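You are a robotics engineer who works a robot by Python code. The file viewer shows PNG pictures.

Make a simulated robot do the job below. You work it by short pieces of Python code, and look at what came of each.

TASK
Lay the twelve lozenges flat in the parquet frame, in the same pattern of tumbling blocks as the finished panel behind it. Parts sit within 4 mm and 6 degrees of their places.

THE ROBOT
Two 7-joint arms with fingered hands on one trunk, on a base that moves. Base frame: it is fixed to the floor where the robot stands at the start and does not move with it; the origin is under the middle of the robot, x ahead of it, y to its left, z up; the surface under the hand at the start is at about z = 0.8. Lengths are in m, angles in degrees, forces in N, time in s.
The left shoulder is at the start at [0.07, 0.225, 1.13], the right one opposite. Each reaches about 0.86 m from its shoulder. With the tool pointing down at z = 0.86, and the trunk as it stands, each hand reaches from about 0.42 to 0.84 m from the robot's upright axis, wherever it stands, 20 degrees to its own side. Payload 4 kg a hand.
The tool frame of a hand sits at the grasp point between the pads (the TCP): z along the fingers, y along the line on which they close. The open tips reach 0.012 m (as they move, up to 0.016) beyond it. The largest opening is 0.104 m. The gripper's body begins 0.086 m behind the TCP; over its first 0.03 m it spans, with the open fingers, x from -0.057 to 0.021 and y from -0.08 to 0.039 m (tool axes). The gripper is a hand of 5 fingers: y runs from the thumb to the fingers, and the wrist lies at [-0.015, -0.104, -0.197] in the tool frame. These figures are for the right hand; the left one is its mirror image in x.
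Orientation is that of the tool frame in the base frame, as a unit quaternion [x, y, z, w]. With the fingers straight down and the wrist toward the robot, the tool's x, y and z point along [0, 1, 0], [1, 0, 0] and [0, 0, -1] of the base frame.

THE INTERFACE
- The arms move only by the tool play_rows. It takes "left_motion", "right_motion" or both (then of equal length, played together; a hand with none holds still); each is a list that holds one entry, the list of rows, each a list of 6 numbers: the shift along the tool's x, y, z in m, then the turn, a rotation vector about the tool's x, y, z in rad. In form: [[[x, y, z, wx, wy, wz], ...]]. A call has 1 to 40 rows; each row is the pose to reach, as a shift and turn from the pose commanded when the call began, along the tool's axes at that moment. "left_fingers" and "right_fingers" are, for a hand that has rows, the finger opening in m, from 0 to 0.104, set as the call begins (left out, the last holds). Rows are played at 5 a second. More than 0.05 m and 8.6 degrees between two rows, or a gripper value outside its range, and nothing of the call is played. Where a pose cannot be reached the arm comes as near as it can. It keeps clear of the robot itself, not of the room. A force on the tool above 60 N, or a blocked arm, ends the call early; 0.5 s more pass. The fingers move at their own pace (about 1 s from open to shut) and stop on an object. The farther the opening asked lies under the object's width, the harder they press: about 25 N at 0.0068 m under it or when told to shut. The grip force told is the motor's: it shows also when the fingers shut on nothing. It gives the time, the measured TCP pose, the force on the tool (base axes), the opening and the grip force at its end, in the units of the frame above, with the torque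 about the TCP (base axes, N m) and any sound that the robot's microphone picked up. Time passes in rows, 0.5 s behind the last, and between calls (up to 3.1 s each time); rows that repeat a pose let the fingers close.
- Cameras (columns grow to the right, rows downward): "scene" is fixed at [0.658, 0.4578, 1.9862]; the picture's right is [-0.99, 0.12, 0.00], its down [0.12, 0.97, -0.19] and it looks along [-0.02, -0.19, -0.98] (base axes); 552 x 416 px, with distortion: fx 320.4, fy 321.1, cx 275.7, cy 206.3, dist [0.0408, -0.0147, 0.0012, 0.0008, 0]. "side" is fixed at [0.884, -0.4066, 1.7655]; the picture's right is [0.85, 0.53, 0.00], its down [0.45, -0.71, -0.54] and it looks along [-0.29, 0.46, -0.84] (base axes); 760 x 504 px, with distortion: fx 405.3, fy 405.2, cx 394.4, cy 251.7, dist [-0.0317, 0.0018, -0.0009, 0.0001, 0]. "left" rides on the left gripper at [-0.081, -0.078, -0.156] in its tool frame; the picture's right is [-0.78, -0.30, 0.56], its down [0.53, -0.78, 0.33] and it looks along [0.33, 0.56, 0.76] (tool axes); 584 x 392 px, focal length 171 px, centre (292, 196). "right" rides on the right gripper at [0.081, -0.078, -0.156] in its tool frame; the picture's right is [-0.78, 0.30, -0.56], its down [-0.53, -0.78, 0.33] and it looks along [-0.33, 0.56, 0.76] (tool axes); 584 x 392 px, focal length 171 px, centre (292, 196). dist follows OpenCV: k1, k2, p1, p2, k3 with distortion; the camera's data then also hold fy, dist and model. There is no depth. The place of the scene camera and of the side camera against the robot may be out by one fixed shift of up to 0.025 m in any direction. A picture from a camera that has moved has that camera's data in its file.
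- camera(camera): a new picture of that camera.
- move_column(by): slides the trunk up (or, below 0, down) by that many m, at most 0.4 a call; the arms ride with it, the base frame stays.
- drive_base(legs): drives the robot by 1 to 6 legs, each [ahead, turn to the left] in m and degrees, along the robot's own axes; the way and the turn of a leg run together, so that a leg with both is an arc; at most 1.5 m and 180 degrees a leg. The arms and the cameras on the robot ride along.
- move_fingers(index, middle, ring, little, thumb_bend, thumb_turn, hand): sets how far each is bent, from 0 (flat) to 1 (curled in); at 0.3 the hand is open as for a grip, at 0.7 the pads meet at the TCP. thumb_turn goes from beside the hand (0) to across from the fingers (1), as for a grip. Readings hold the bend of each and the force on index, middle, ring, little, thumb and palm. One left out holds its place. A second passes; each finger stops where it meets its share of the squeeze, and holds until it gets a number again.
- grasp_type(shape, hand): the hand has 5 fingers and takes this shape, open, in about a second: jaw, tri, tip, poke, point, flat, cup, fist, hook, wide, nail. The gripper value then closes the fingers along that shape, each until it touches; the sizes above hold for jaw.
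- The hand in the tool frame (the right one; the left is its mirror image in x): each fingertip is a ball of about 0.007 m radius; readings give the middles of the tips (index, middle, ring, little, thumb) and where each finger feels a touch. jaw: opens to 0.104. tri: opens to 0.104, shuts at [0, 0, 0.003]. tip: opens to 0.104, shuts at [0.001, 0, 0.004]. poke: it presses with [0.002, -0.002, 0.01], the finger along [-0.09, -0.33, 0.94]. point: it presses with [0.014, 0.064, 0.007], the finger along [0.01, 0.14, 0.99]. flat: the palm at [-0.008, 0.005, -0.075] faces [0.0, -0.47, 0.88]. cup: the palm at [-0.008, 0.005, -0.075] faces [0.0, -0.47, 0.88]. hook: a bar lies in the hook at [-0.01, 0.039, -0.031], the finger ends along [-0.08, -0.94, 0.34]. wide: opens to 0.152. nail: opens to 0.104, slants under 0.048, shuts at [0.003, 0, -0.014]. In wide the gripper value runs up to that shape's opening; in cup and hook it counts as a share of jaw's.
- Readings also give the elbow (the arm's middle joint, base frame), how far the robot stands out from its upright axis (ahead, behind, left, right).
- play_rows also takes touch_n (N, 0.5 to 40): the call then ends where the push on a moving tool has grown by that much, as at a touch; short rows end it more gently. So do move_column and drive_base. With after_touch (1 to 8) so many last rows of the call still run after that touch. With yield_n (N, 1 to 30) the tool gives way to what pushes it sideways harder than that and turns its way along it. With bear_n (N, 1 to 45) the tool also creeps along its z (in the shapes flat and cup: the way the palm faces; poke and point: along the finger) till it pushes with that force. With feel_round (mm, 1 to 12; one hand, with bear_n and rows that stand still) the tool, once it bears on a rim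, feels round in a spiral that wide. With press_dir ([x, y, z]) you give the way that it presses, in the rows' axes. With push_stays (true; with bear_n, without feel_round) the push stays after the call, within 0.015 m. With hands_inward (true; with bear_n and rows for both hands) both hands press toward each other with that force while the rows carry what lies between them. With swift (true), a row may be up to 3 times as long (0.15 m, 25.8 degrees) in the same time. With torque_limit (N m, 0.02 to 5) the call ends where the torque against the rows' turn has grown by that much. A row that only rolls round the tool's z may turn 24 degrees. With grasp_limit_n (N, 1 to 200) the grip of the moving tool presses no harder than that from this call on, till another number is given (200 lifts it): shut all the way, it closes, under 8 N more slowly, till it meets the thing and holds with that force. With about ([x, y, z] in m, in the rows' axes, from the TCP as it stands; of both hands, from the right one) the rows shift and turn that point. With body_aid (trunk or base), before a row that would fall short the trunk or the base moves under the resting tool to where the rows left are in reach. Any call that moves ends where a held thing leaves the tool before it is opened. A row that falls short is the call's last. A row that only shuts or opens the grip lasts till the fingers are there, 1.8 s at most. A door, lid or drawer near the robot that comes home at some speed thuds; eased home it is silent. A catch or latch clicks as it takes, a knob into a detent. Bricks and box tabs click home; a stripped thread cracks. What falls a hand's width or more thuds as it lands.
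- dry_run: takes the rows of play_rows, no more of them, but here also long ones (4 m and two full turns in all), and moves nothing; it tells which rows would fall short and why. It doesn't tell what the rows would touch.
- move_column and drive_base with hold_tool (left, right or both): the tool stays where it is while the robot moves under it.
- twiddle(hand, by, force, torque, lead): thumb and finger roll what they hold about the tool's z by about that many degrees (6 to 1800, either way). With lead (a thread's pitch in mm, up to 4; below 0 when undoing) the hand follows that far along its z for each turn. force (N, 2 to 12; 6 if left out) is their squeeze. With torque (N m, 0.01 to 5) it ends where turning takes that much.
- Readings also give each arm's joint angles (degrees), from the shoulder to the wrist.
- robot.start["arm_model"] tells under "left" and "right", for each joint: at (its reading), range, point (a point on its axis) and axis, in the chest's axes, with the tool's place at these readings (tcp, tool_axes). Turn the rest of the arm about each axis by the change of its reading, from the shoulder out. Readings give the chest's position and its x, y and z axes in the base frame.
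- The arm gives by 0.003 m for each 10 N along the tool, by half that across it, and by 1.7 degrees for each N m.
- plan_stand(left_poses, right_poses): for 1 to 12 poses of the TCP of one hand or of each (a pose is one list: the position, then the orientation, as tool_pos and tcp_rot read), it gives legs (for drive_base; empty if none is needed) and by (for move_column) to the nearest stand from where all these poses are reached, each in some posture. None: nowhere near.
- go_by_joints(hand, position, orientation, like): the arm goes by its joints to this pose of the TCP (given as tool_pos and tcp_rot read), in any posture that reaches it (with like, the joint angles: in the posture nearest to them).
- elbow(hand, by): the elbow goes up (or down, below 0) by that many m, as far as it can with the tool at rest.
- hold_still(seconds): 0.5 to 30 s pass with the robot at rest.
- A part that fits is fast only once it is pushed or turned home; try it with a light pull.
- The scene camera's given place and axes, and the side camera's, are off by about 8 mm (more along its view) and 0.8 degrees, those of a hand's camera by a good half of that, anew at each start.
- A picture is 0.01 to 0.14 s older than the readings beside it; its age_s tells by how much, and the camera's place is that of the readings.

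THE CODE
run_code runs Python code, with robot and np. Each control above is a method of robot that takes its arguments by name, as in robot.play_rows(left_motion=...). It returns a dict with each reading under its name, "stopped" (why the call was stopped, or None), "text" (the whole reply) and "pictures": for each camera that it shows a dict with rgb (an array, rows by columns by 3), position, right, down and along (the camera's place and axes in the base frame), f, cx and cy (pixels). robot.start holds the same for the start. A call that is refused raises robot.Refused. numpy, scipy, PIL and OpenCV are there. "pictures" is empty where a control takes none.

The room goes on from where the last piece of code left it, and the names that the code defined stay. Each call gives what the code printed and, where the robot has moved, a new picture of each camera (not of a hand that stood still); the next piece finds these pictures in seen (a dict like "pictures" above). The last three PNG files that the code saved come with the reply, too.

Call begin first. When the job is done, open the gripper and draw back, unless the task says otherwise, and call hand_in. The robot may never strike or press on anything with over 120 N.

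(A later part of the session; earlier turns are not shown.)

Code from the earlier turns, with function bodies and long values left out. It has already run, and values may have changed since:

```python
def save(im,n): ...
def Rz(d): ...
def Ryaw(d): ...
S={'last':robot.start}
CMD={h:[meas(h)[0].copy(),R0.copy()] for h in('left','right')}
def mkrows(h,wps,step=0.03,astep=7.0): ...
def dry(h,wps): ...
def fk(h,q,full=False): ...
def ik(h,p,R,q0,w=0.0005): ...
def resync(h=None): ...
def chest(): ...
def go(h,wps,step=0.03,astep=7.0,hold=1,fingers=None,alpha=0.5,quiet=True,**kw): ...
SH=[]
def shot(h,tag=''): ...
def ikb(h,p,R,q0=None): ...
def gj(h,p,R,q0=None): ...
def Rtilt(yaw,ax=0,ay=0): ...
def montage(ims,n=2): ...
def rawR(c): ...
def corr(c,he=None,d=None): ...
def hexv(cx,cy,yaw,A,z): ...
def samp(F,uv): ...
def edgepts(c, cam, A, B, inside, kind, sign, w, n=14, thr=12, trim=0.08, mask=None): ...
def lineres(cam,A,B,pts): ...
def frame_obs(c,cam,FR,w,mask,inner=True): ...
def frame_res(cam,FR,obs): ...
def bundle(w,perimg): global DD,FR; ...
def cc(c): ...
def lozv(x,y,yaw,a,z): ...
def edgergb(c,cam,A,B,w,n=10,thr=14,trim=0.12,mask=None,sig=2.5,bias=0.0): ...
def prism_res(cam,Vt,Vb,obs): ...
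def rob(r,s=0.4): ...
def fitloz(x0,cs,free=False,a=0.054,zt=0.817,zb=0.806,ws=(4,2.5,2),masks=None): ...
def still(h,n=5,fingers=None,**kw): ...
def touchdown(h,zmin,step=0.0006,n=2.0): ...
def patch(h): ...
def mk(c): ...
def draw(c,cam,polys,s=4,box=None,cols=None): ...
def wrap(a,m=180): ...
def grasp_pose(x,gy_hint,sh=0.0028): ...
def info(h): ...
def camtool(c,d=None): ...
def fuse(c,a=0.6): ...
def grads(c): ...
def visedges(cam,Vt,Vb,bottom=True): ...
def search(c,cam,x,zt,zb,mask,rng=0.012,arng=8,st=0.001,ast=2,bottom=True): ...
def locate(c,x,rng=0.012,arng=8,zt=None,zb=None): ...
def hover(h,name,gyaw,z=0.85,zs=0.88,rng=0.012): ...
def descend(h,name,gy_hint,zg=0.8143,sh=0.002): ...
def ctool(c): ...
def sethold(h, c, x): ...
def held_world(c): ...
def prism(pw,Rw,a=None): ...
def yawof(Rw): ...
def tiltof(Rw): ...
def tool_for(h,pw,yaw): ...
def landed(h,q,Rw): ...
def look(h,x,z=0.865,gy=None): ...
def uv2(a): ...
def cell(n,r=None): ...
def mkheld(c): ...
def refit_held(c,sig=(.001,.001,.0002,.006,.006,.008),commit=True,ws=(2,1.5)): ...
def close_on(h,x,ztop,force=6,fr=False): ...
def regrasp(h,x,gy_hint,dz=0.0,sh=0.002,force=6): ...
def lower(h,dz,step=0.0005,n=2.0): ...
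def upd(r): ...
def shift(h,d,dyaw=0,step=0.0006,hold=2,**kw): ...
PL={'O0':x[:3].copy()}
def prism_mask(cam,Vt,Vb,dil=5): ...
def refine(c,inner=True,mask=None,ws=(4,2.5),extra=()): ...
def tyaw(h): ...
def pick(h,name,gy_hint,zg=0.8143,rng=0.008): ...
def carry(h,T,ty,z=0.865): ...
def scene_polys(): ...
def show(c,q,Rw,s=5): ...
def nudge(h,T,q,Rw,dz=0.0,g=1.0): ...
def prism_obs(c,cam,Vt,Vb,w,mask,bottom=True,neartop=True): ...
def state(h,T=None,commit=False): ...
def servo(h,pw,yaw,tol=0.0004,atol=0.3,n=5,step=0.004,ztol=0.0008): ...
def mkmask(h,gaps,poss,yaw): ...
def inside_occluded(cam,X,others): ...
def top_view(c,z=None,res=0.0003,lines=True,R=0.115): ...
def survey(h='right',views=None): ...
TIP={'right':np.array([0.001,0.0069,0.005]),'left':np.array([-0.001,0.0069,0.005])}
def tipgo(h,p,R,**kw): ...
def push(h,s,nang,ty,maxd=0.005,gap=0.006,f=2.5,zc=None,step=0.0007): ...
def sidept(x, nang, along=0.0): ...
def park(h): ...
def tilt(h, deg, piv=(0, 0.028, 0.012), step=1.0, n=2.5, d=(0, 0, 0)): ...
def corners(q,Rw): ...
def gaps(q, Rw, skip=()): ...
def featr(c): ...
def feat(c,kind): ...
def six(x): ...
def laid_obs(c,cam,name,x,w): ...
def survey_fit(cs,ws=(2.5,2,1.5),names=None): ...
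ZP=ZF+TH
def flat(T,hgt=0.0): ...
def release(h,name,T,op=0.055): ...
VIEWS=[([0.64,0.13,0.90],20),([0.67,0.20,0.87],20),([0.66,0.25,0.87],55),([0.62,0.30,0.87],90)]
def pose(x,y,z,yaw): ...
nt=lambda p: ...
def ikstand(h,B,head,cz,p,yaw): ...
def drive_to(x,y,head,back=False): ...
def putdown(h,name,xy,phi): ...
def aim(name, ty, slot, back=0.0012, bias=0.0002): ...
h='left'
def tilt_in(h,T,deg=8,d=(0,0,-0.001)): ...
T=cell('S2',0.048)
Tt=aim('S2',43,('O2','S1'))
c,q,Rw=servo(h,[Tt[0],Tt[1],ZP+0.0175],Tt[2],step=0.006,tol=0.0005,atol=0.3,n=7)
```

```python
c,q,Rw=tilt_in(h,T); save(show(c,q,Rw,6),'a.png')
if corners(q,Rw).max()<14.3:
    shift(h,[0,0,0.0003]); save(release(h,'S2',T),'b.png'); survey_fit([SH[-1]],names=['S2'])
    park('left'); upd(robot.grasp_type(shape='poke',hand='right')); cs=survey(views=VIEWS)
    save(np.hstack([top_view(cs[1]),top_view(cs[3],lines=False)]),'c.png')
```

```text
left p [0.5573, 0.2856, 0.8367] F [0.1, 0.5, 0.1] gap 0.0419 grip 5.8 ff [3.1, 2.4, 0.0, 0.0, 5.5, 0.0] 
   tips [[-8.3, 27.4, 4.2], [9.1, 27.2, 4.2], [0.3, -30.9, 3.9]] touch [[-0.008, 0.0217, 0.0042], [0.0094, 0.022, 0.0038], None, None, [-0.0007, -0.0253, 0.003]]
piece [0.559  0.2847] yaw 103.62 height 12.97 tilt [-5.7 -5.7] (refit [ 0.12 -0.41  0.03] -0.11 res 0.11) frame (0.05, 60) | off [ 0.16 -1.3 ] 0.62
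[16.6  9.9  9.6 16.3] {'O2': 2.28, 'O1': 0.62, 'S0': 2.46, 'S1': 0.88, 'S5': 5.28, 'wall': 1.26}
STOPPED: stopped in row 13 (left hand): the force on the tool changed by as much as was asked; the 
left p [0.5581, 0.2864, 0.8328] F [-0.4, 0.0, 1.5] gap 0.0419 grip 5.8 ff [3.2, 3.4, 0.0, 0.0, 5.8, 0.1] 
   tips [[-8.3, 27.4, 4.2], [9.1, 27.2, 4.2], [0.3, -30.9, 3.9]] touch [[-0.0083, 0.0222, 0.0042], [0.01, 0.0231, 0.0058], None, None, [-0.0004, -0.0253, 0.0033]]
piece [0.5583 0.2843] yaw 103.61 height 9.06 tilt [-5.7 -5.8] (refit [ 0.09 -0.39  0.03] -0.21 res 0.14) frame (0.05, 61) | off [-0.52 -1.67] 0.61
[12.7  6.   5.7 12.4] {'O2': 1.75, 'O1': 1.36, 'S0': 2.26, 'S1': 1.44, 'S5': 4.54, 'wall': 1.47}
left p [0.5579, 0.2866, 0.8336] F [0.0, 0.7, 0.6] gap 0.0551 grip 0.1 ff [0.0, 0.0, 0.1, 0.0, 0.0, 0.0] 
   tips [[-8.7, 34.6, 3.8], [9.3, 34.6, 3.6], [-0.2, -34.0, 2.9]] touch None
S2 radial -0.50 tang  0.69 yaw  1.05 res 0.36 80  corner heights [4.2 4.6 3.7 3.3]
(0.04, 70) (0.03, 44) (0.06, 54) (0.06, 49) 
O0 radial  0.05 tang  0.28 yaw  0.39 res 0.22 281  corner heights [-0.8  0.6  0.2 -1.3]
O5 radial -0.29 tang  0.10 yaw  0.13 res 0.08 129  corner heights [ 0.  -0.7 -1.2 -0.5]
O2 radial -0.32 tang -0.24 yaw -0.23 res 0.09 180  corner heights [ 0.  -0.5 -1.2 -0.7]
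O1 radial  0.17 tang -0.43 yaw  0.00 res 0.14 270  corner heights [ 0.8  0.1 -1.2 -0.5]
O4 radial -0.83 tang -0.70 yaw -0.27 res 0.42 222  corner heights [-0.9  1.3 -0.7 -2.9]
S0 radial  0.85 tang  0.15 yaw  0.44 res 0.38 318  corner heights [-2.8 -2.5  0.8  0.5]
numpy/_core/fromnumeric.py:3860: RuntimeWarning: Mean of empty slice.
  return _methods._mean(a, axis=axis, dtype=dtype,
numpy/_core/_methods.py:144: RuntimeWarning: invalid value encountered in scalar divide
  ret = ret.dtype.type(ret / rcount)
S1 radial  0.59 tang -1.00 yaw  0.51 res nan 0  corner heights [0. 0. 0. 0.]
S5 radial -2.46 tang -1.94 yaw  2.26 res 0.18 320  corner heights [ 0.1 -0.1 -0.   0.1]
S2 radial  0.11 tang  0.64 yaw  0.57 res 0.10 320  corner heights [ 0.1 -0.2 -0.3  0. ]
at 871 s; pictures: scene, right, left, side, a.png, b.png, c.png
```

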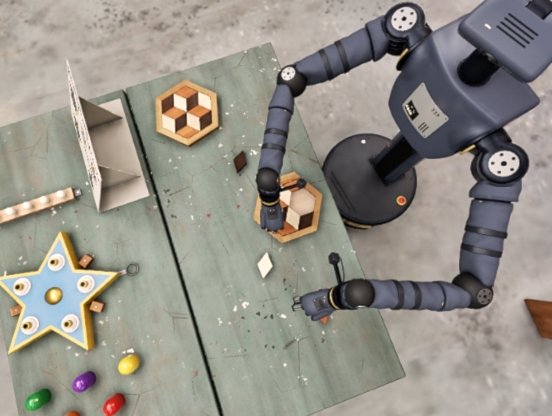

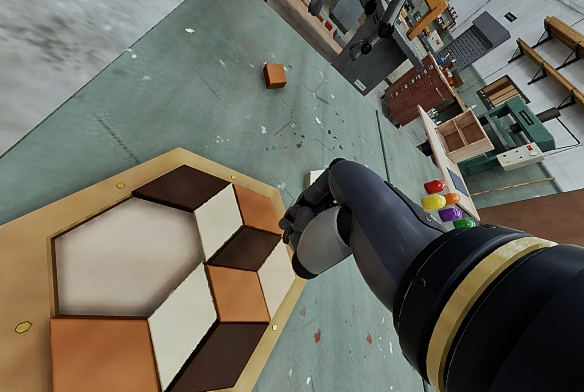

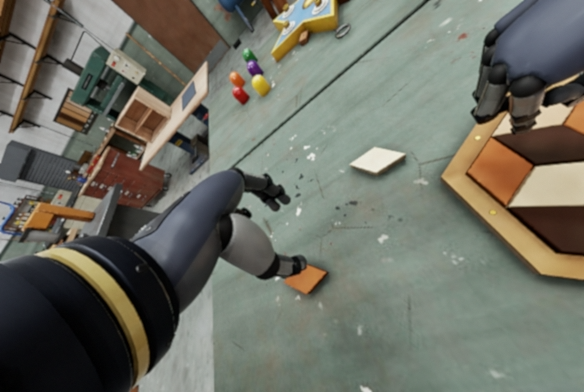

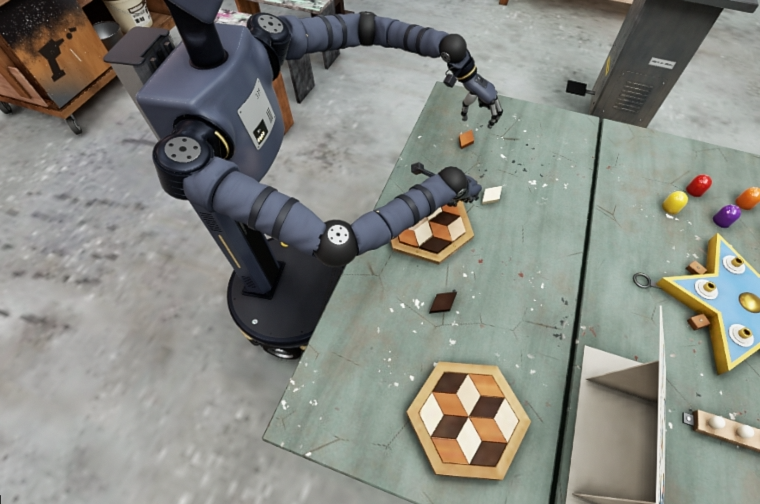

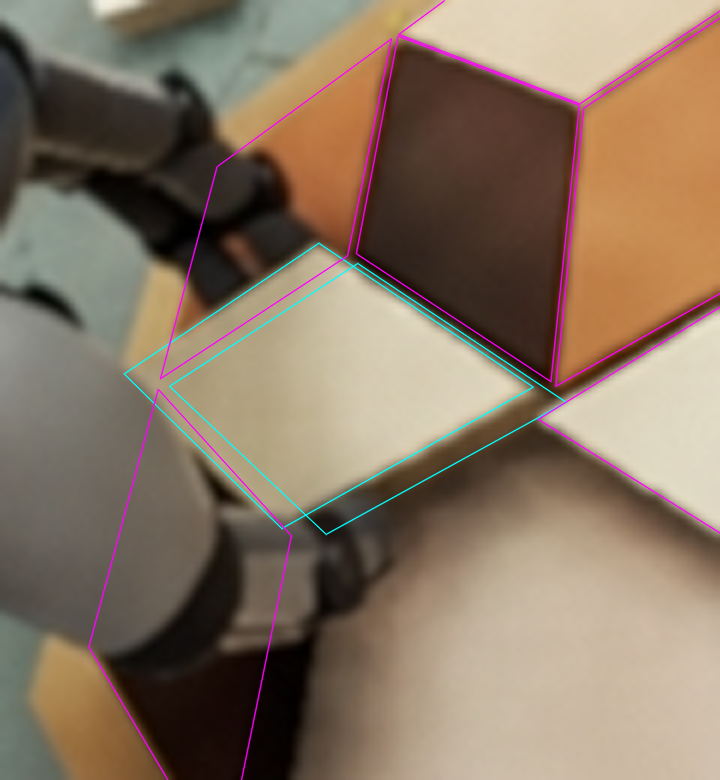

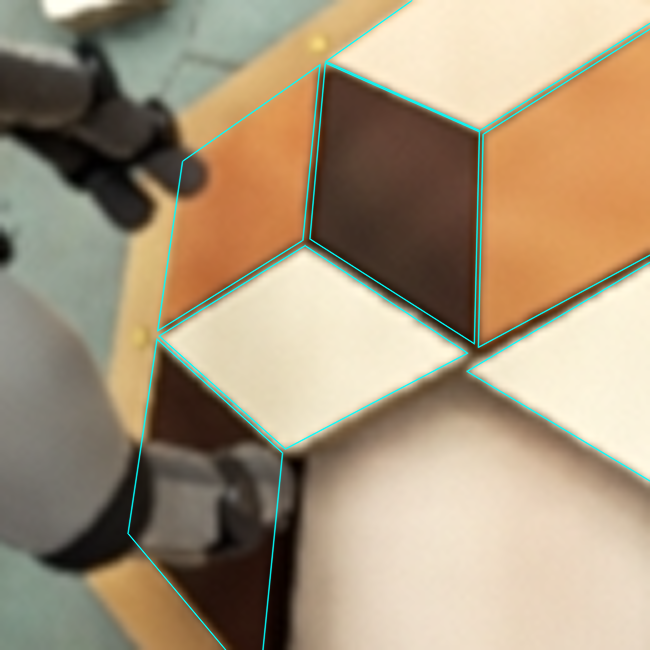

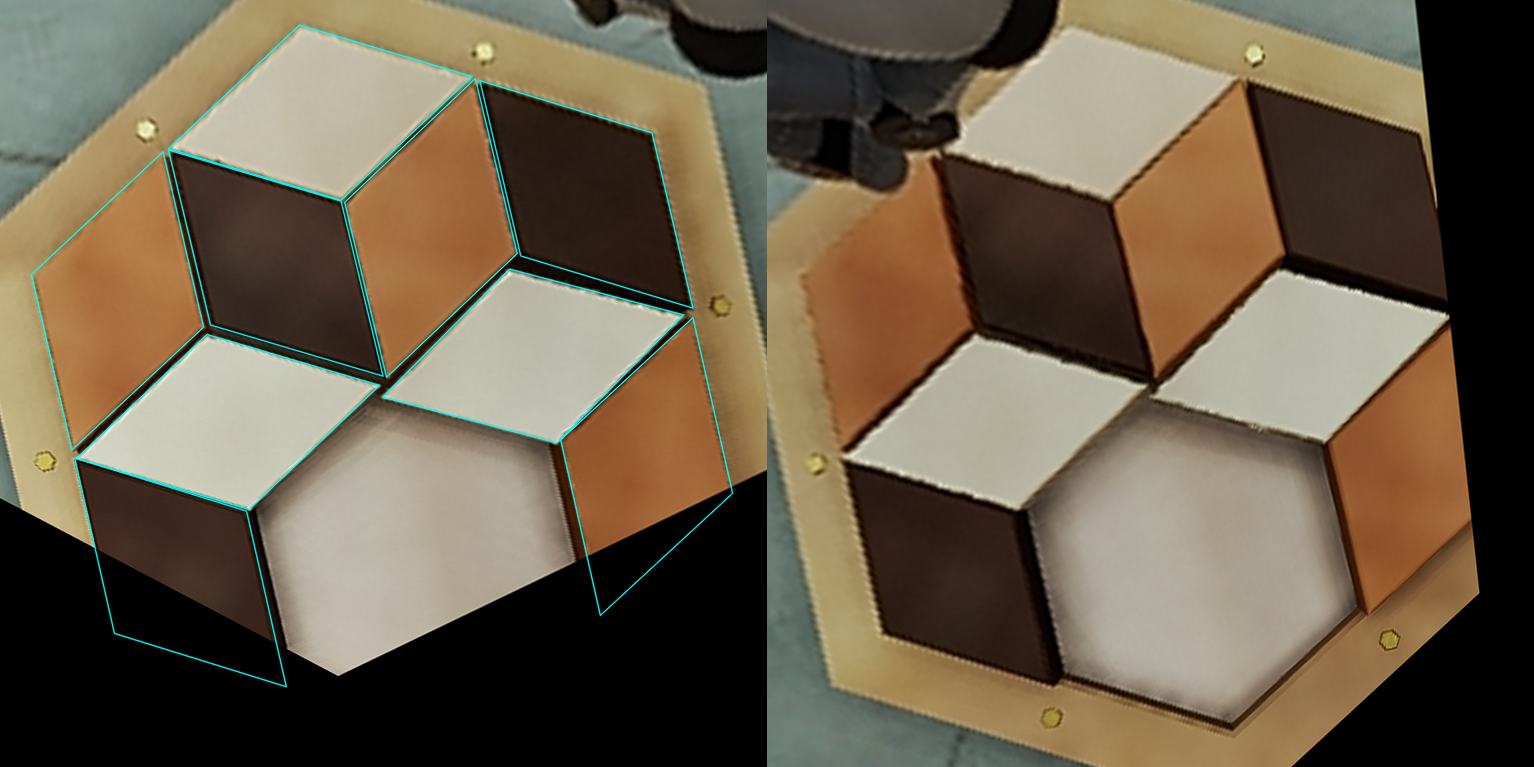

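```python
h='right'; TIP[h]=np.array(S['last'][h+'_fingertips'][0]); print(TIP[h])
push(h,sidept(PL['S5'],-17,0.004),-17,40,maxd=0.007,f=2.0)
push(h,sidept(PL['O4'],283,0.0),283,40,maxd=0.005,f=2.0)
push(h,sidept(PL['S2'],43,-0.002),43,55,maxd=0.005,f=2.0)
go(h,[(np.r_[CMD[h][0][:2],0.88],CMD[h][1])])
PL['S5']=cell('S5',0.048); PL['S2']=cell('S2',0.048)
import warnings; warnings.filterwarnings('ignore')
cs=survey(views=VIEWS)
save(np.hstack([top_view(cs[1]),top_view(cs[3],lines=False)]),'b.png')
for n in('S3','S4','O3'): print(n,gaps(*flat(cell(n,0.048 if n[0]=='S' else 0.083))))
```

```text
[0.0022 0.0008 0.0027]
STOPPED: stopped in row 19 (right hand): the force on the tool changed by as much as was asked; the
push -17 tip beyond first side mm 3.6 F [-1.6, 0.4, 0.5] 1.6 [-0.0018, 0.0076, 0.0024]
STOPPED: stopped in row 16 (right hand): the force on the tool changed by as much as was asked; the
push 283 tip beyond first side mm 3.2 F [0.8, 2.2, -0.1] 1.9 [-0.0023, -0.0017, 0.0028]
STOPPED: stopped in row 17 (right hand): the force on the tool changed by as much as was asked; the
push 43 tip beyond first side mm 0.2 F [-1.6, -2.5, 0.9] 2.0 [0.0012, 0.0077, -0.0002]
(0.03, 70) (0.04, 44) (0.06, 57) (0.05, 49) 
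O0 radial  0.08 tang  0.25 yaw  0.26 res 0.23 280  corner heights [-1.9 -0.3 -0.1 -1.6]
O5 radial -0.30 tang -0.14 yaw -0.03 res 0.07 128  corner heights [-0.4 -0.9 -1.2 -0.7]
O2 radial -0.35 tang -0.20 yaw -0.23 res 0.09 180  corner heights [ 0.2 -0.4 -1.2 -0.6]
O1 radial  0.38 tang -1.04 yaw  0.14 res 0.17 269  corner heights [ 2.   0.4 -2.3 -0.7]
O4 radial -0.29 tang  0.16 yaw -0.38 res 0.34 228  corner heights [-1.   1.6  0.3 -2.3]
S0 radial  1.54 tang  0.92 yaw -0.08 res 0.27 292  corner heights [-3.6 -3.8  0.7  1. ]
S1 radial  0.59 tang -1.00 yaw  0.51 res nan 0  corner heights [0. 0. 0. 0.]
S5 radial -0.06 tang  1.39 yaw -0.03 res 0.13 317  corner heights [-0.5 -0.4 -0.5 -0.6]
S2 radial  0.26 tang -0.73 yaw  1.61 res 0.10 320  corner heights [ 0.2  0.  -0.8 -0.6]
S3 {'O2': 1.29, 'S0': 2.86, 'S1': 3.39, 'S5': 3.05, 'S2': 1.63, 'wall': 0.93}
S4 {'O4': 1.11, 'S0': 3.47, 'S1': 2.78, 'S5': 2.4, 'S2': 3.77, 'wall': 0.93}
O3 {'O2': 2.14, 'O4': 1.9, 'wall': 0.44}
at 906 s; pictures: scene, side, b.png
```

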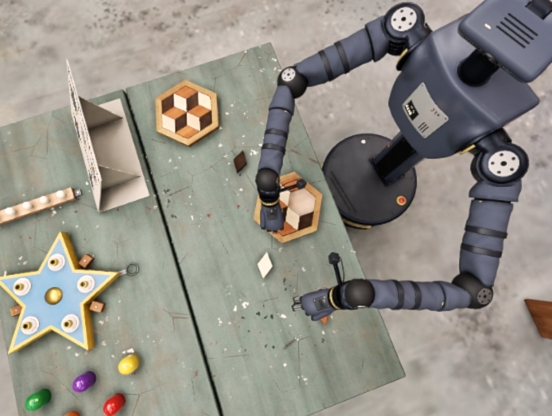

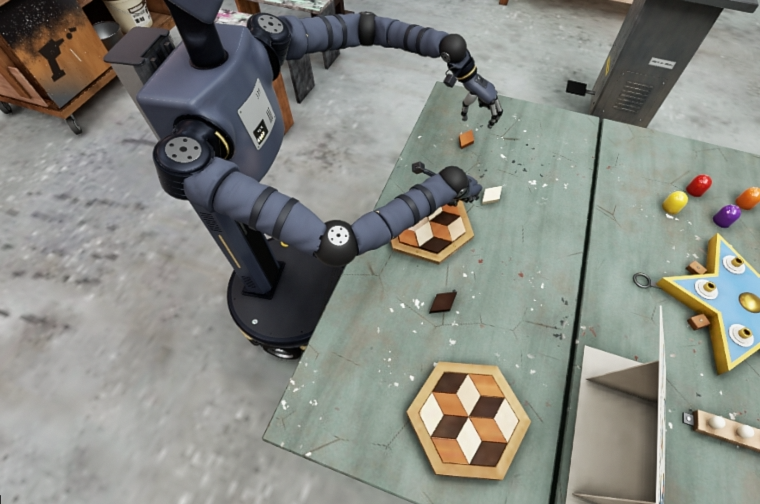

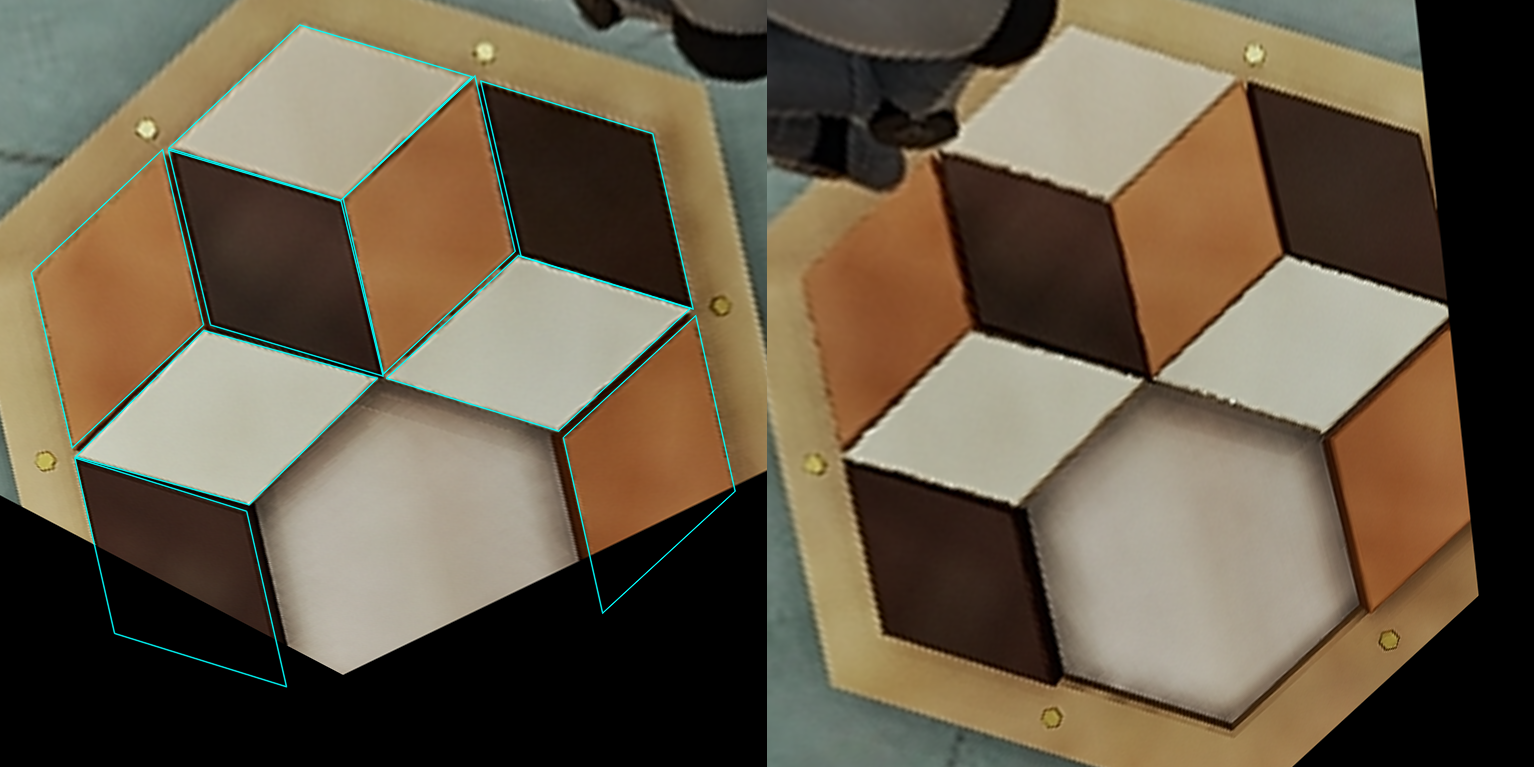

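```python
park('right'); h='left'
save(pick(h,'O4',-25,zg=0.8148),'a.png')
T=cell('S3',0.048); Tt=T.copy(); Tt[:2]+=-0.0008*uv2(163)-0.0003*uv2(73); print(gaps(*flat(Tt)))
carry(h,Tt,43)
c=SH[-1]; print(refit_held(c,commit=False)[2:])
c,q,Rw=servo(h,[Tt[0],Tt[1],ZP+0.0175],Tt[2],step=0.006,tol=0.0005,atol=0.3,n=7); print(corners(q,Rw),gaps(q,Rw))
c,q,Rw=tilt_in(h,T); save(show(c,q,Rw,6),'b.png')
```

```text
left pos [0.4961 0.6206 0.8442] err mm [-2.6  0.8 -0.8] deg [ 0.03 -0.25 -0.23] F [1.1, 0.3, 1.0] gap 0.0622 q [53.9, 51.3, -52.1, 61.3, 95.7, -61.3, -51.8]
O4 was [ 0.4987  0.6198 94.859 ] now [ 0.4993  0.6204 95.5264] 0.13 82
at [0.498  0.6169 0.8144] [0.4991 0.6155 0.8149] want [0.4977 0.6184] 0.8148
left p [0.499, 0.6155, 0.815] F [0.3, -0.9, -0.3] gap 0.0404 grip 6.0 ff [3.3, 3.2, 0.0, 0.0, 6.7, 0.0] 
   tips [[-8.6, 28.0, 3.8], [7.8, 27.4, 4.9], [-0.3, -30.6, 3.4]] touch [[-0.0093, 0.0219, 0.0033], [0.0071, 0.022, 0.0036], None, None, [0.0001, -0.0248, 0.0031]]
held [ 2.0941 -2.0393 -0.0185] before y -1.0 refit [-1.19 -1.09 -0.  ] -0.52 (0.13, [(0, 1, 20), (1, 1, 18), (0, 2, 20), (0, 3, 2)])
left p [0.4976, 0.6186, 0.861] F [-0.1, -0.2, 0.5] gap 0.0417 grip 5.7 ff [3.2, 3.0, 0.1, 0.0, 6.3, 0.0] 
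   tips [[-8.6, 28.0, 3.8], [7.8, 27.4, 4.9], [-0.3, -30.8, 3.0]] touch [[-0.0096, 0.0224, 0.004], [0.0077, 0.0224, 0.0039], None, None, [-0.0008, -0.0248, 0.0027]]
lifted refit [ 0.26  0.43 -0.02] [-0.1 -0.1] 0.18
{'O2': 1.95, 'S0': 2.72, 'S1': 2.59, 'S5': 2.25, 'S2': 1.49, 'wall': 1.73}
left pos [0.5302 0.2519 0.8646] err mm [ 2.5 -0.3 -0.4] deg [ 0.   0.  -0.2] F [-0.3, 0.5, 0.0] gap 0.0411 q [50.8, 15.7, -68.3, 104.7, 15.9, -107.5, 86.2]
tool yaw 43.28039386670007
(array([-0.0001, -0.0003, -0.    ,  0.0019,  0.0004,  0.0018]), (0.21, [(1, 0, 2), (0, 1, 19), (1, 1, 20), (0, 2, 18), (0, 3, 2)]))
 err [-0.5  -0.11  1.35] 0.17 tilt [-0.2 -0.1] (refit [ 0.14 -0.61 -0.03] -0.01 0.19 ) frame (0.06, 69) F [0.1, 0.8, 0.2]
 err [-0.2  -0.09 -0.29] -0.35 tilt [-0.7 -0. ] (refit [ 0.01 -0.62 -0.04] -0.05 0.16 ) frame (0.06, 69) F [0.5, 0.7, -0.7]
 err [ 0.11 -0.01  0.29] 0.16 tilt [-0.2 -0.1] (refit [-0.02 -0.4  -0.03] -0.64 0.32 ) frame (0.06, 69) F [-1.0, 0.0, 0.5]
[17.7 17.7 17.9 17.9] {'O2': 1.94, 'S0': 2.47, 'S1': 2.44, 'S5': 2.1, 'S2': 1.4, 'wall': 1.88}
left p [0.5268, 0.2518, 0.8361] F [0.3, 0.2, 0.4] gap 0.0408 grip 6.1 ff [3.1, 3.0, 0.0, 0.0, 6.2, 0.1] 
   tips [[-9.2, 26.3, 3.8], [9.3, 27.0, 3.8], [0.6, -30.8, 2.9]] touch [[-0.0093, 0.0207, 0.0039], [0.009, 0.0214, 0.0041], None, None, [-0.0002, -0.0262, 0.003]]
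piece [0.5245 0.252 ] yaw 162.86 height 12.24 tilt [-5.9 -5.2] (refit [-0.13 -0.47 -0.03] -0.24 res 0.26) frame (0.04, 55) | off [ 0.7  -1.23] -0.14
[ 9.   9.2 15.8 15.5] {'O2': 1.76, 'S0': 1.32, 'S1': 1.41, 'S5': 1.37, 'S2': 0.19, 'wall': 3.15}
STOPPED: stopped in row 11 (left hand): the force on the tool changed by as much as was asked; the 
left p [0.5269, 0.2506, 0.8332] F [0.9, 0.1, 0.8] gap 0.0416 grip 5.7 ff [3.8, 3.2, 0.0, 0.1, 6.2, 0.0] 
   tips [[-9.2, 27.2, 4.4], [9.3, 27.0, 3.8], [-0.3, -30.7, 3.3]] touch [[-0.0085, 0.0218, 0.0049], [0.0092, 0.0216, 0.0039], None, None, [-0.0003, -0.0259, 0.003]]
piece [0.5242 0.2519] yaw 162.83 height 9.30 tilt [-6.  -5.2] (refit [-0.02 -0.24 -0.02] -0.30 res 0.22) frame (0.06, 56) | off [ 0.4 -1.4] -0.17
[ 6.   6.3 12.9 12.6] {'O2': 1.87, 'S0': 1.66, 'S1': 1.64, 'S5': 1.3, 'S2': 0.5, 'wall': 2.94}
at 932 s; pictures: scene, right, left, side, a.png, b.png
```

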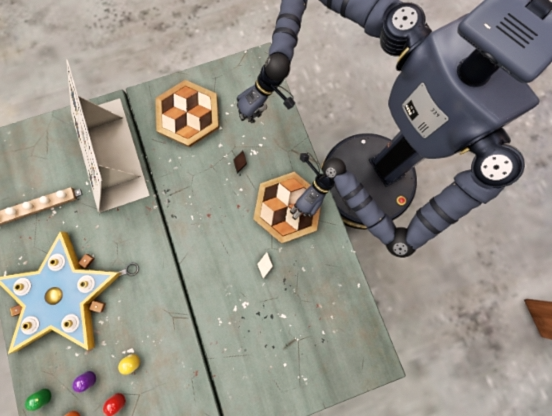

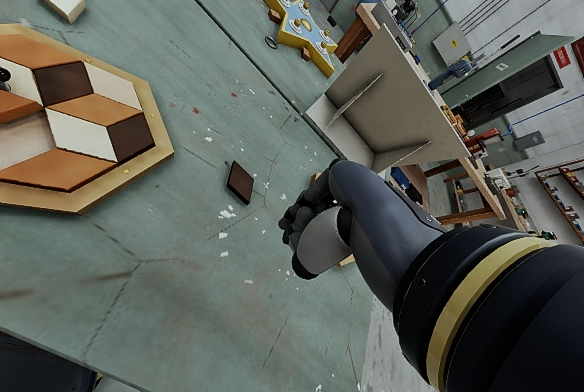

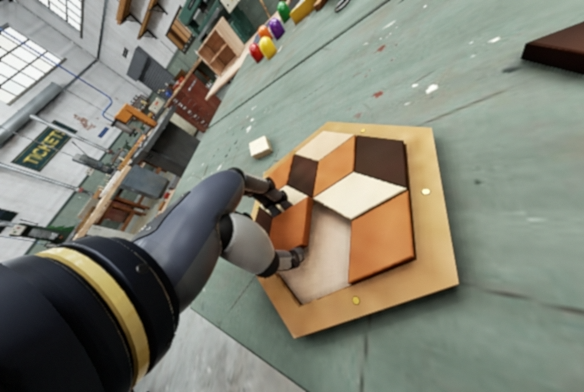

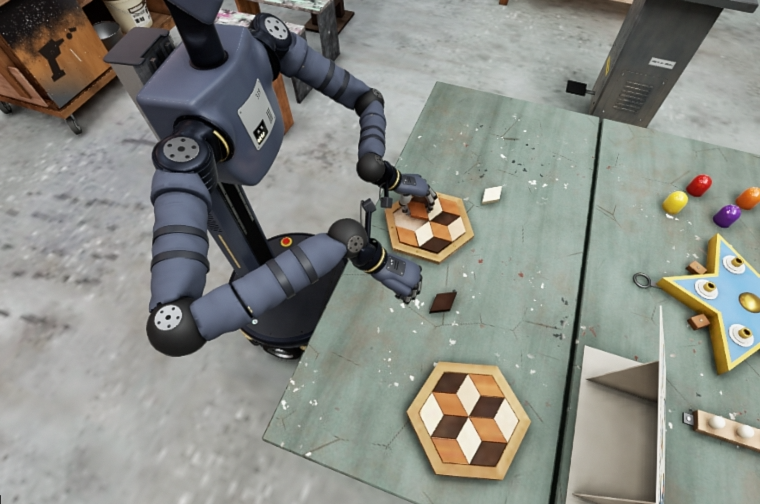

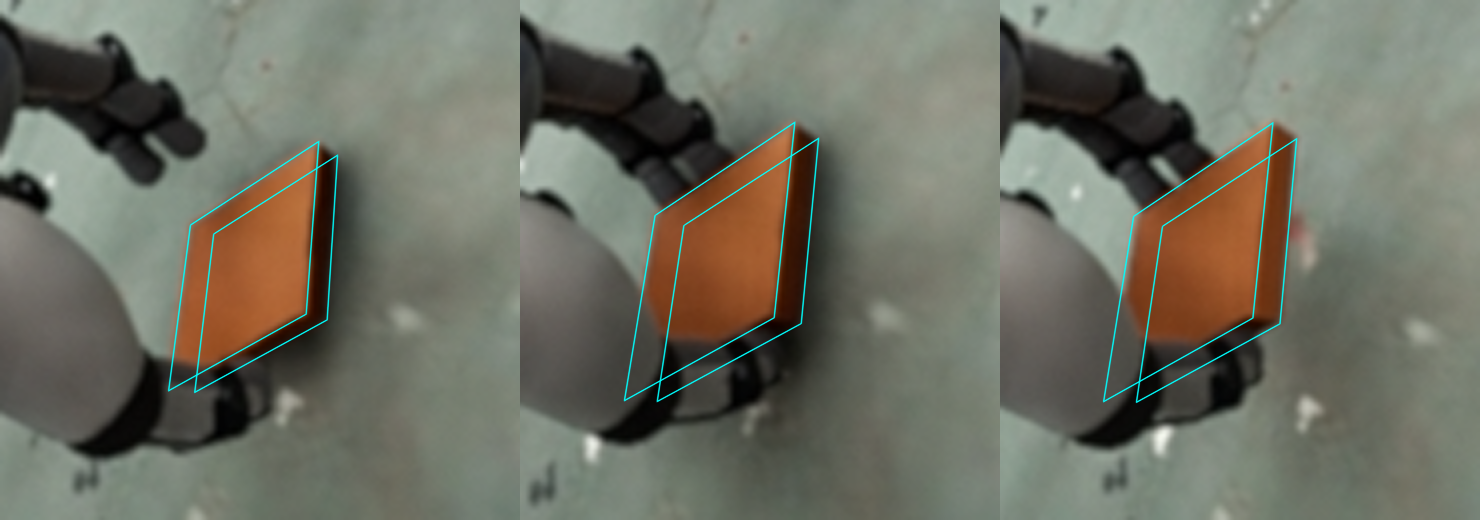

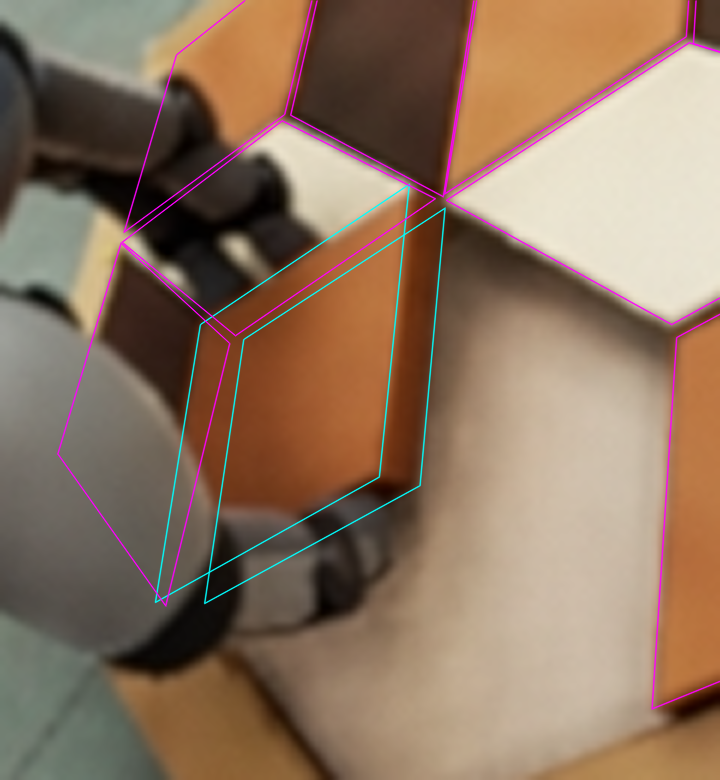

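```python
shift(h,[-0.0004,0.0002,0.0003]); save(release(h,'S3',T),'a.png')
park('left'); cs=survey(views=VIEWS)
save(np.hstack([top_view(cs[0]),top_view(cs[3],lines=False)]),'b.png')
for n in('S4','O3'): print(n,gaps(*flat(cell(n,0.048 if n[0]=='S' else 0.083))))
```

```text
left p [0.5266, 0.2525, 0.8338] F [-0.8, 0.4, 0.8] gap 0.0545 grip 0.0 ff [0.0, 0.0, 0.0, 0.1, 0.0, 0.0] 
   tips [[-9.6, 33.3, 4.1], [8.6, 34.7, 3.9], [0.2, -35.6, 3.1]] touch None
(0.04, 70) (0.02, 44) (0.08, 56) (0.04, 48) 
O0 radial  0.11 tang  0.32 yaw  0.35 res 0.25 280  corner heights [-1.8 -0.3 -0.2 -1.7]
O5 radial -0.32 tang  0.02 yaw  0.04 res 0.07 132  corner heights [-0.6 -1.1 -1.4 -0.9]
O2 radial -0.39 tang  0.05 yaw  0.04 res 0.04 102  corner heights [-0.1 -0.1 -0.2 -0.2]
O1 radial  0.41 tang -1.04 yaw  0.16 res 0.18 271  corner heights [ 1.8  0.1 -2.7 -1. ]
O4 radial -0.33 tang  0.24 yaw -0.27 res 0.30 225  corner heights [-1.6  1.   0.4 -2.3]
S0 radial  1.72 tang  1.14 yaw  0.26 res 0.23 274  corner heights [-3.9 -4.2  0.4  0.7]
S1 radial  0.59 tang -1.00 yaw  0.51 res nan 0  corner heights [0. 0. 0. 0.]
S5 radial -0.09 tang  1.54 yaw  0.05 res 0.13 318  corner heights [-0.6 -0.7 -0.5 -0.5]
S2 radial  0.37 tang -0.87 yaw  1.78 res 0.11 320  corner heights [-0.3  0.2 -0.5 -1. ]
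S3 radial -0.43 tang -0.19 yaw  1.08 res 0.27 293  corner heights [-0.4  0.3 -1.2 -1.8]
S4 {'O4': 1.2, 'S0': 3.57, 'S1': 2.78, 'S5': 2.49, 'S2': 4.07, 'S3': 0.93, 'wall': 0.93}
O3 {'O2': 1.78, 'O4': 1.98, 'S3': 0.74, 'wall': 0.44}
at 947 s; pictures: scene, right, left, side, a.png, b.png
```

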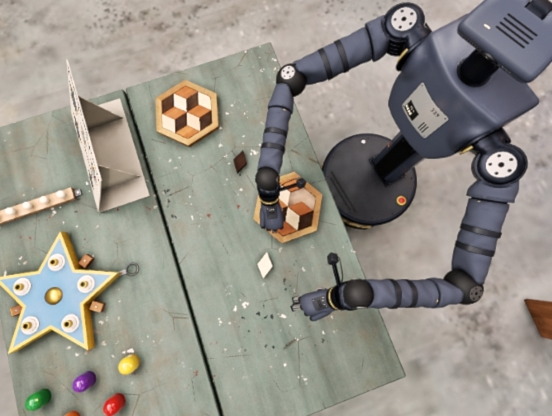

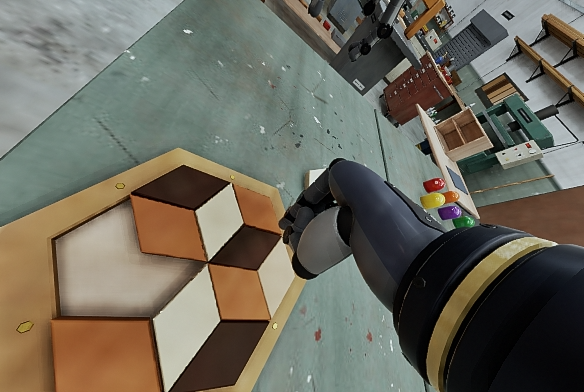

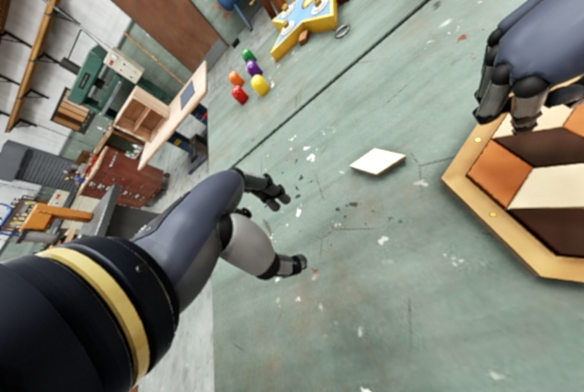

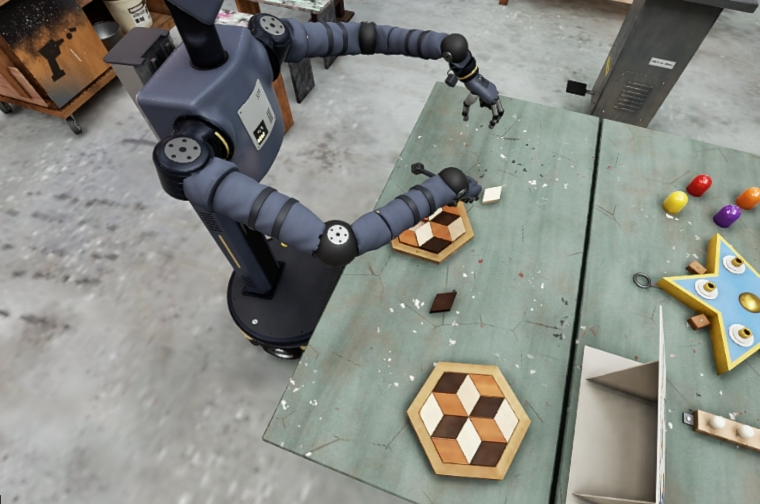

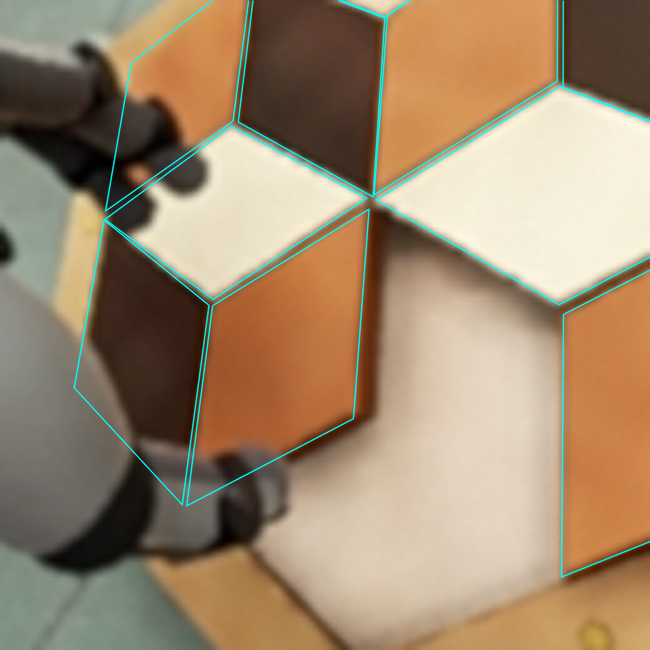

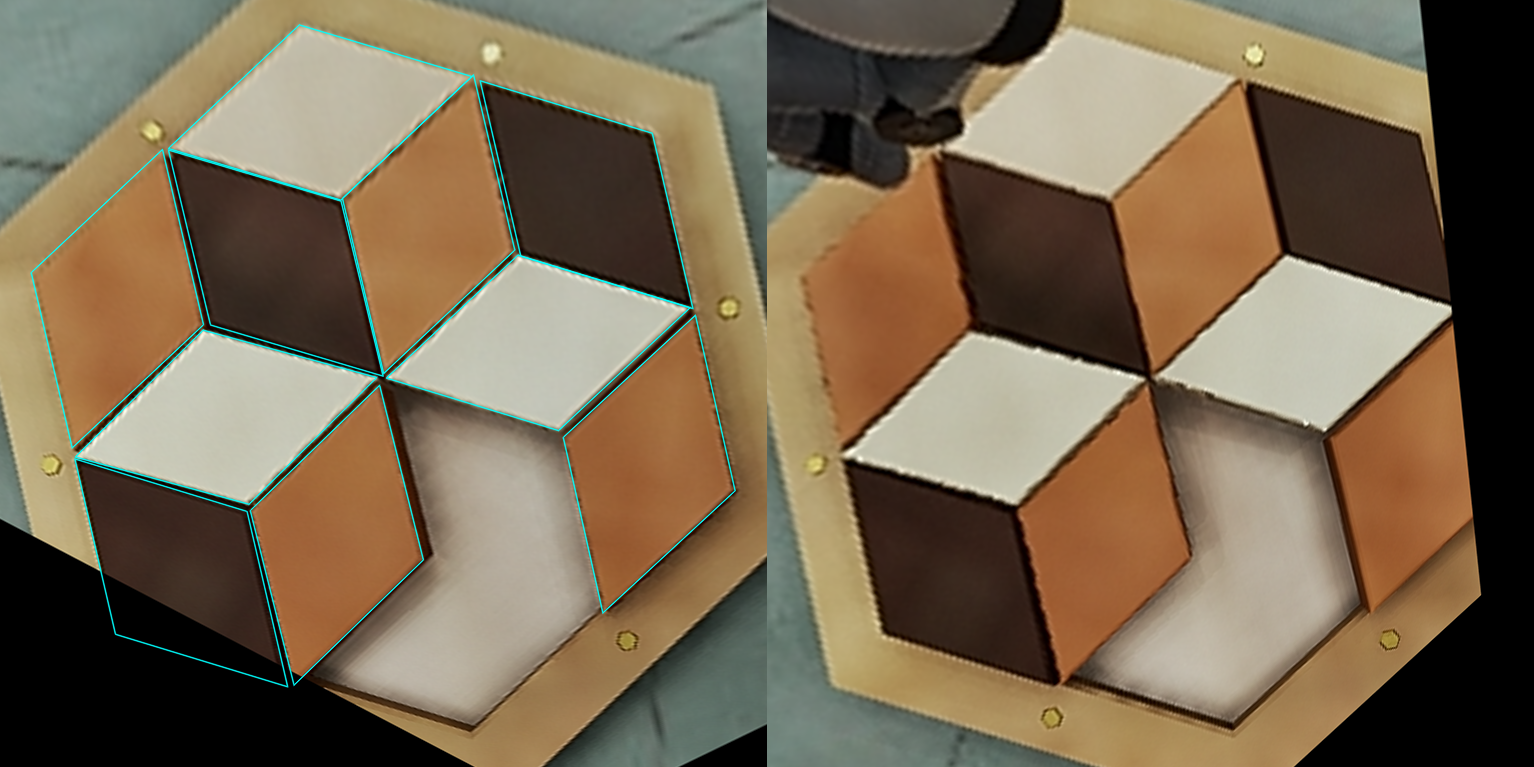

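```python
h='right'; TIP[h]=np.array(S['last'][h+'_fingertips'][0])
push(h,sidept(PL['S3'],43,0.0),43,55,maxd=0.005,f=2.0)
push(h,sidept(PL['S3'],103,0.0),103,70,maxd=0.005,f=2.0,gap=0.008)
go(h,[(np.r_[CMD[h][0][:2],0.88],CMD[h][1])])
PL['S3'][:2]+=0.001*uv2(73)
cs=survey(views=VIEWS)
save(np.hstack([top_view(cs[0]),top_view(cs[3],lines=False)]),'b.png')
for n in('S4','O3'): print(n,gaps(*flat(cell(n,0.048 if n[0]=='S' else 0.083))))
```

```text
STOPPED: stopped in row 17 (right hand): the force on the tool changed by as much as was asked; the
push 43 tip beyond first side mm 0.1 F [-1.7, -1.0, 0.0] 1.2 [0.0001, 0.0064, 0.0014]
STOPPED: stopped in row 16 (right hand): the force on the tool changed by as much as was asked; the
push 103 tip beyond first side mm -0.7 F [0.0, -1.5, 0.0] 1.2 [0.006, 0.0065, 0.0031]
(0.04, 70) (0.03, 45) (0.07, 55) (0.06, 49) 
O0 radial  0.13 tang  0.32 yaw  0.36 res 0.25 281  corner heights [-1.7 -0.2 -0.2 -1.7]
O5 radial -0.32 tang  0.02 yaw  0.10 res 0.06 131  corner heights [ 0.1 -0.6 -1.3 -0.5]
O2 radial -0.39 tang  0.01 yaw -0.01 res 0.04 103  corner heights [ 0.2 -0.  -0.5 -0.3]
O1 radial  0.62 tang -1.51 yaw -0.03 res 0.16 272  corner heights [ 1.5 -0.1 -2.8 -1.2]
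O4 radial -0.35 tang  0.23 yaw -0.43 res 0.36 229  corner heights [-1.1  1.  -0.4 -2.5]
S0 radial  1.62 tang  1.09 yaw  0.14 res 0.23 284  corner heights [-3.6 -3.8  0.9  1.1]
S1 radial  0.59 tang -1.00 yaw  0.51 res nan 0  corner heights [0. 0. 0. 0.]
S5 radial -0.10 tang  1.53 yaw  0.04 res 0.14 318  corner heights [-0.4 -0.6 -0.4 -0.3]
S2 radial  0.69 tang -1.18 yaw  0.32 res 0.18 320  corner heights [-0.8  0.3 -0.1 -1.2]
S3 radial -0.56 tang -1.17 yaw  0.09 res 0.33 291  corner heights [-1.9 -0.8 -0.9 -2. ]
S4 {'O4': 1.06, 'S0': 3.5, 'S1': 2.78, 'S5': 2.48, 'S2': 3.44, 'S3': 1.94, 'wall': 0.93}
O3 {'O2': 1.83, 'O4': 1.97, 'S3': 2.34, 'wall': 0.44}
at 975 s; pictures: scene, side, b.png
```

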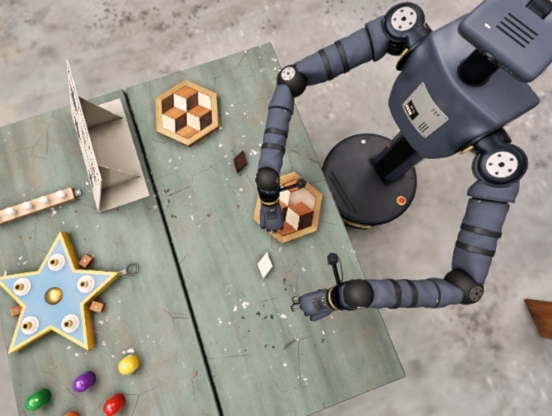

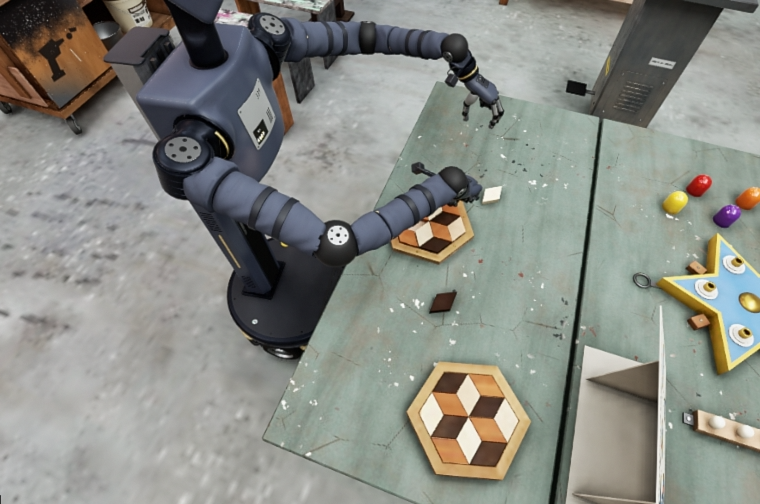

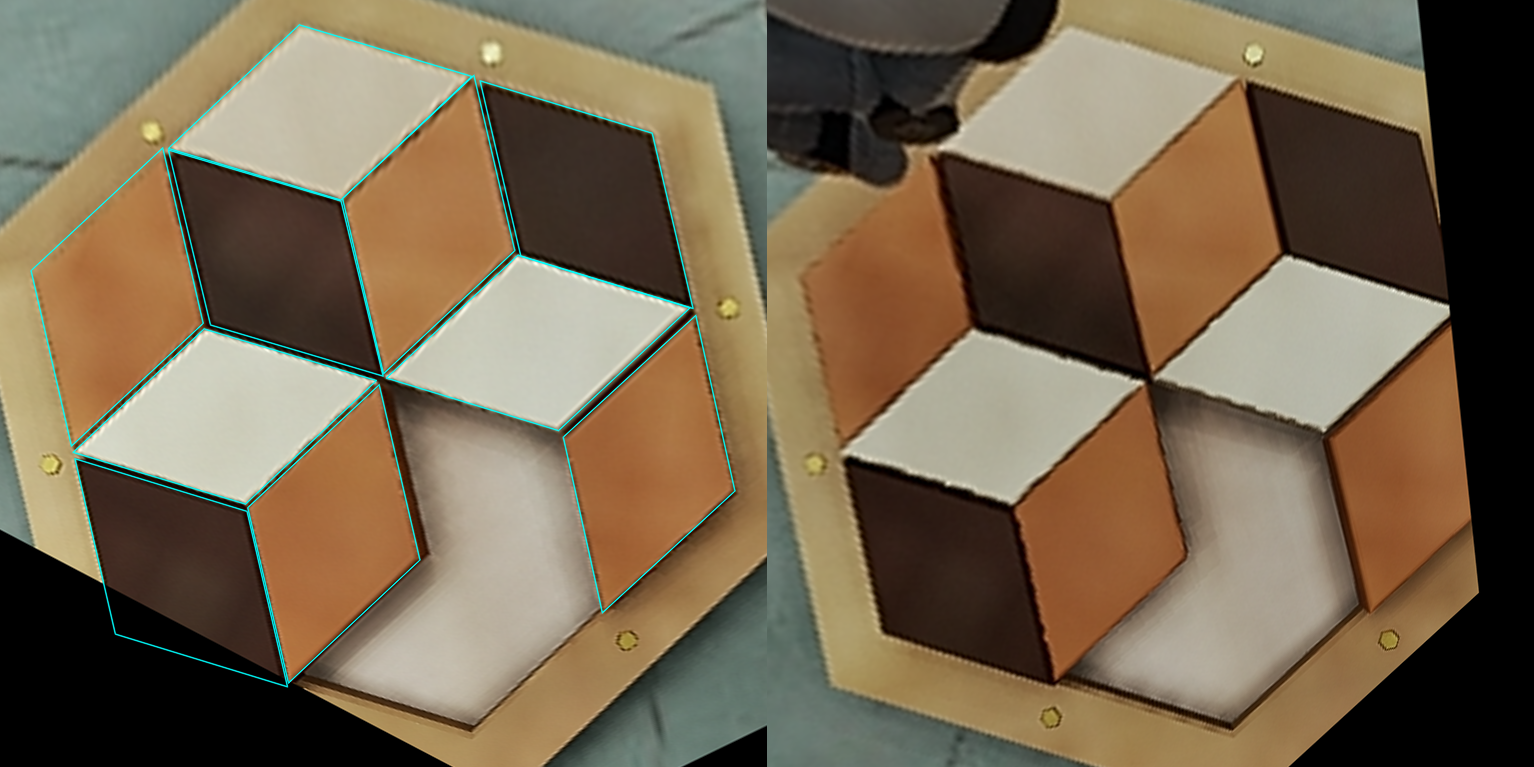

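```python
T=cell('S4',0.048)
go(h,[([0.64,0.18,0.88],Ryaw(30)),([0.70,0.07,0.88],Ryaw(10))])
r=dry(h,[(np.r_[T[:2],0.87],Ryaw(-17)),(np.r_[T[:2],0.84],Ryaw(-17)),(np.r_[T[:2],0.833],Rtilt(-17,-8))]); print(r['text'])
upd(robot.grasp_type(shape='tri',hand='right')); still(h,4,0.062)
if 'every row' in r['text']: save(pick(h,'D3',9,zg=0.8148),'a.png')
```

```text
every row is in reach
right fingertips at the last pose, as now bent (base frame): [[0.536, 0.208, 0.83], [0.522, 0.2, 0.878], [0.513, 0.186, 0.886], [0.508, 0.175, 0.893], [0.528, 0.214, 0.873]]
right pos [0.7292 0.0407 0.8456] err mm [-0.7 -1.   0.6] deg [-0.24 -0.1  -0.21] F [-0.4, -0.3, -0.5] gap 0.0624 q [68.2, 45.5, -83.9, 93.8, 38.9, -66.2, 71.3]
D3 was [ 0.7299  0.0417 69.287 ] now [ 0.7297  0.0422 69.3132] 0.14 88
at [0.7301 0.0445 0.8155] [0.7299 0.0434 0.8158] want [0.7295 0.0436] 0.8148
right p [0.7299, 0.0435, 0.8156] F [-0.4, -0.2, 0.8] gap 0.0418 grip 6.2 ff [3.4, 2.6, 0.0, 0.1, 5.9, 0.1] 
   tips [[8.9, 27.5, 3.4], [-9.3, 26.7, 4.5], [-0.2, -31.9, 2.6]] touch [[0.0092, 0.0225, 0.0042], [-0.0091, 0.0222, 0.0044], None, None, [0.0004, -0.0255, 0.0029]]
held [-2.9393 -1.0119  0.7327] before y -0.7 refit [-0.02  0.59 -0.  ] 0.7 (0.19, [(0, 0, 18), (1, 0, 20), (0, 1, 1), (1, 1, 2), (0, 2, 4), (0, 3, 13)])
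right p [0.7293, 0.0446, 0.8606] F [0.6, 0.9, -0.1] gap 0.042 grip 5.9 ff [3.5, 2.2, 0.1, 0.0, 5.7, 0.1] 
   tips [[8.9, 27.5, 3.4], [-9.3, 26.7, 4.5], [1.0, -30.9, 3.0]] touch [[0.0084, 0.0219, 0.0037], [-0.0092, 0.0225, 0.0033], None, None, [0.0011, -0.0251, 0.0025]]
lifted refit [ 0.07  0.32 -0.  ] [ 0.2 -0.3] 0.23
at 990 s; pictures: scene, right, side, a.png
```

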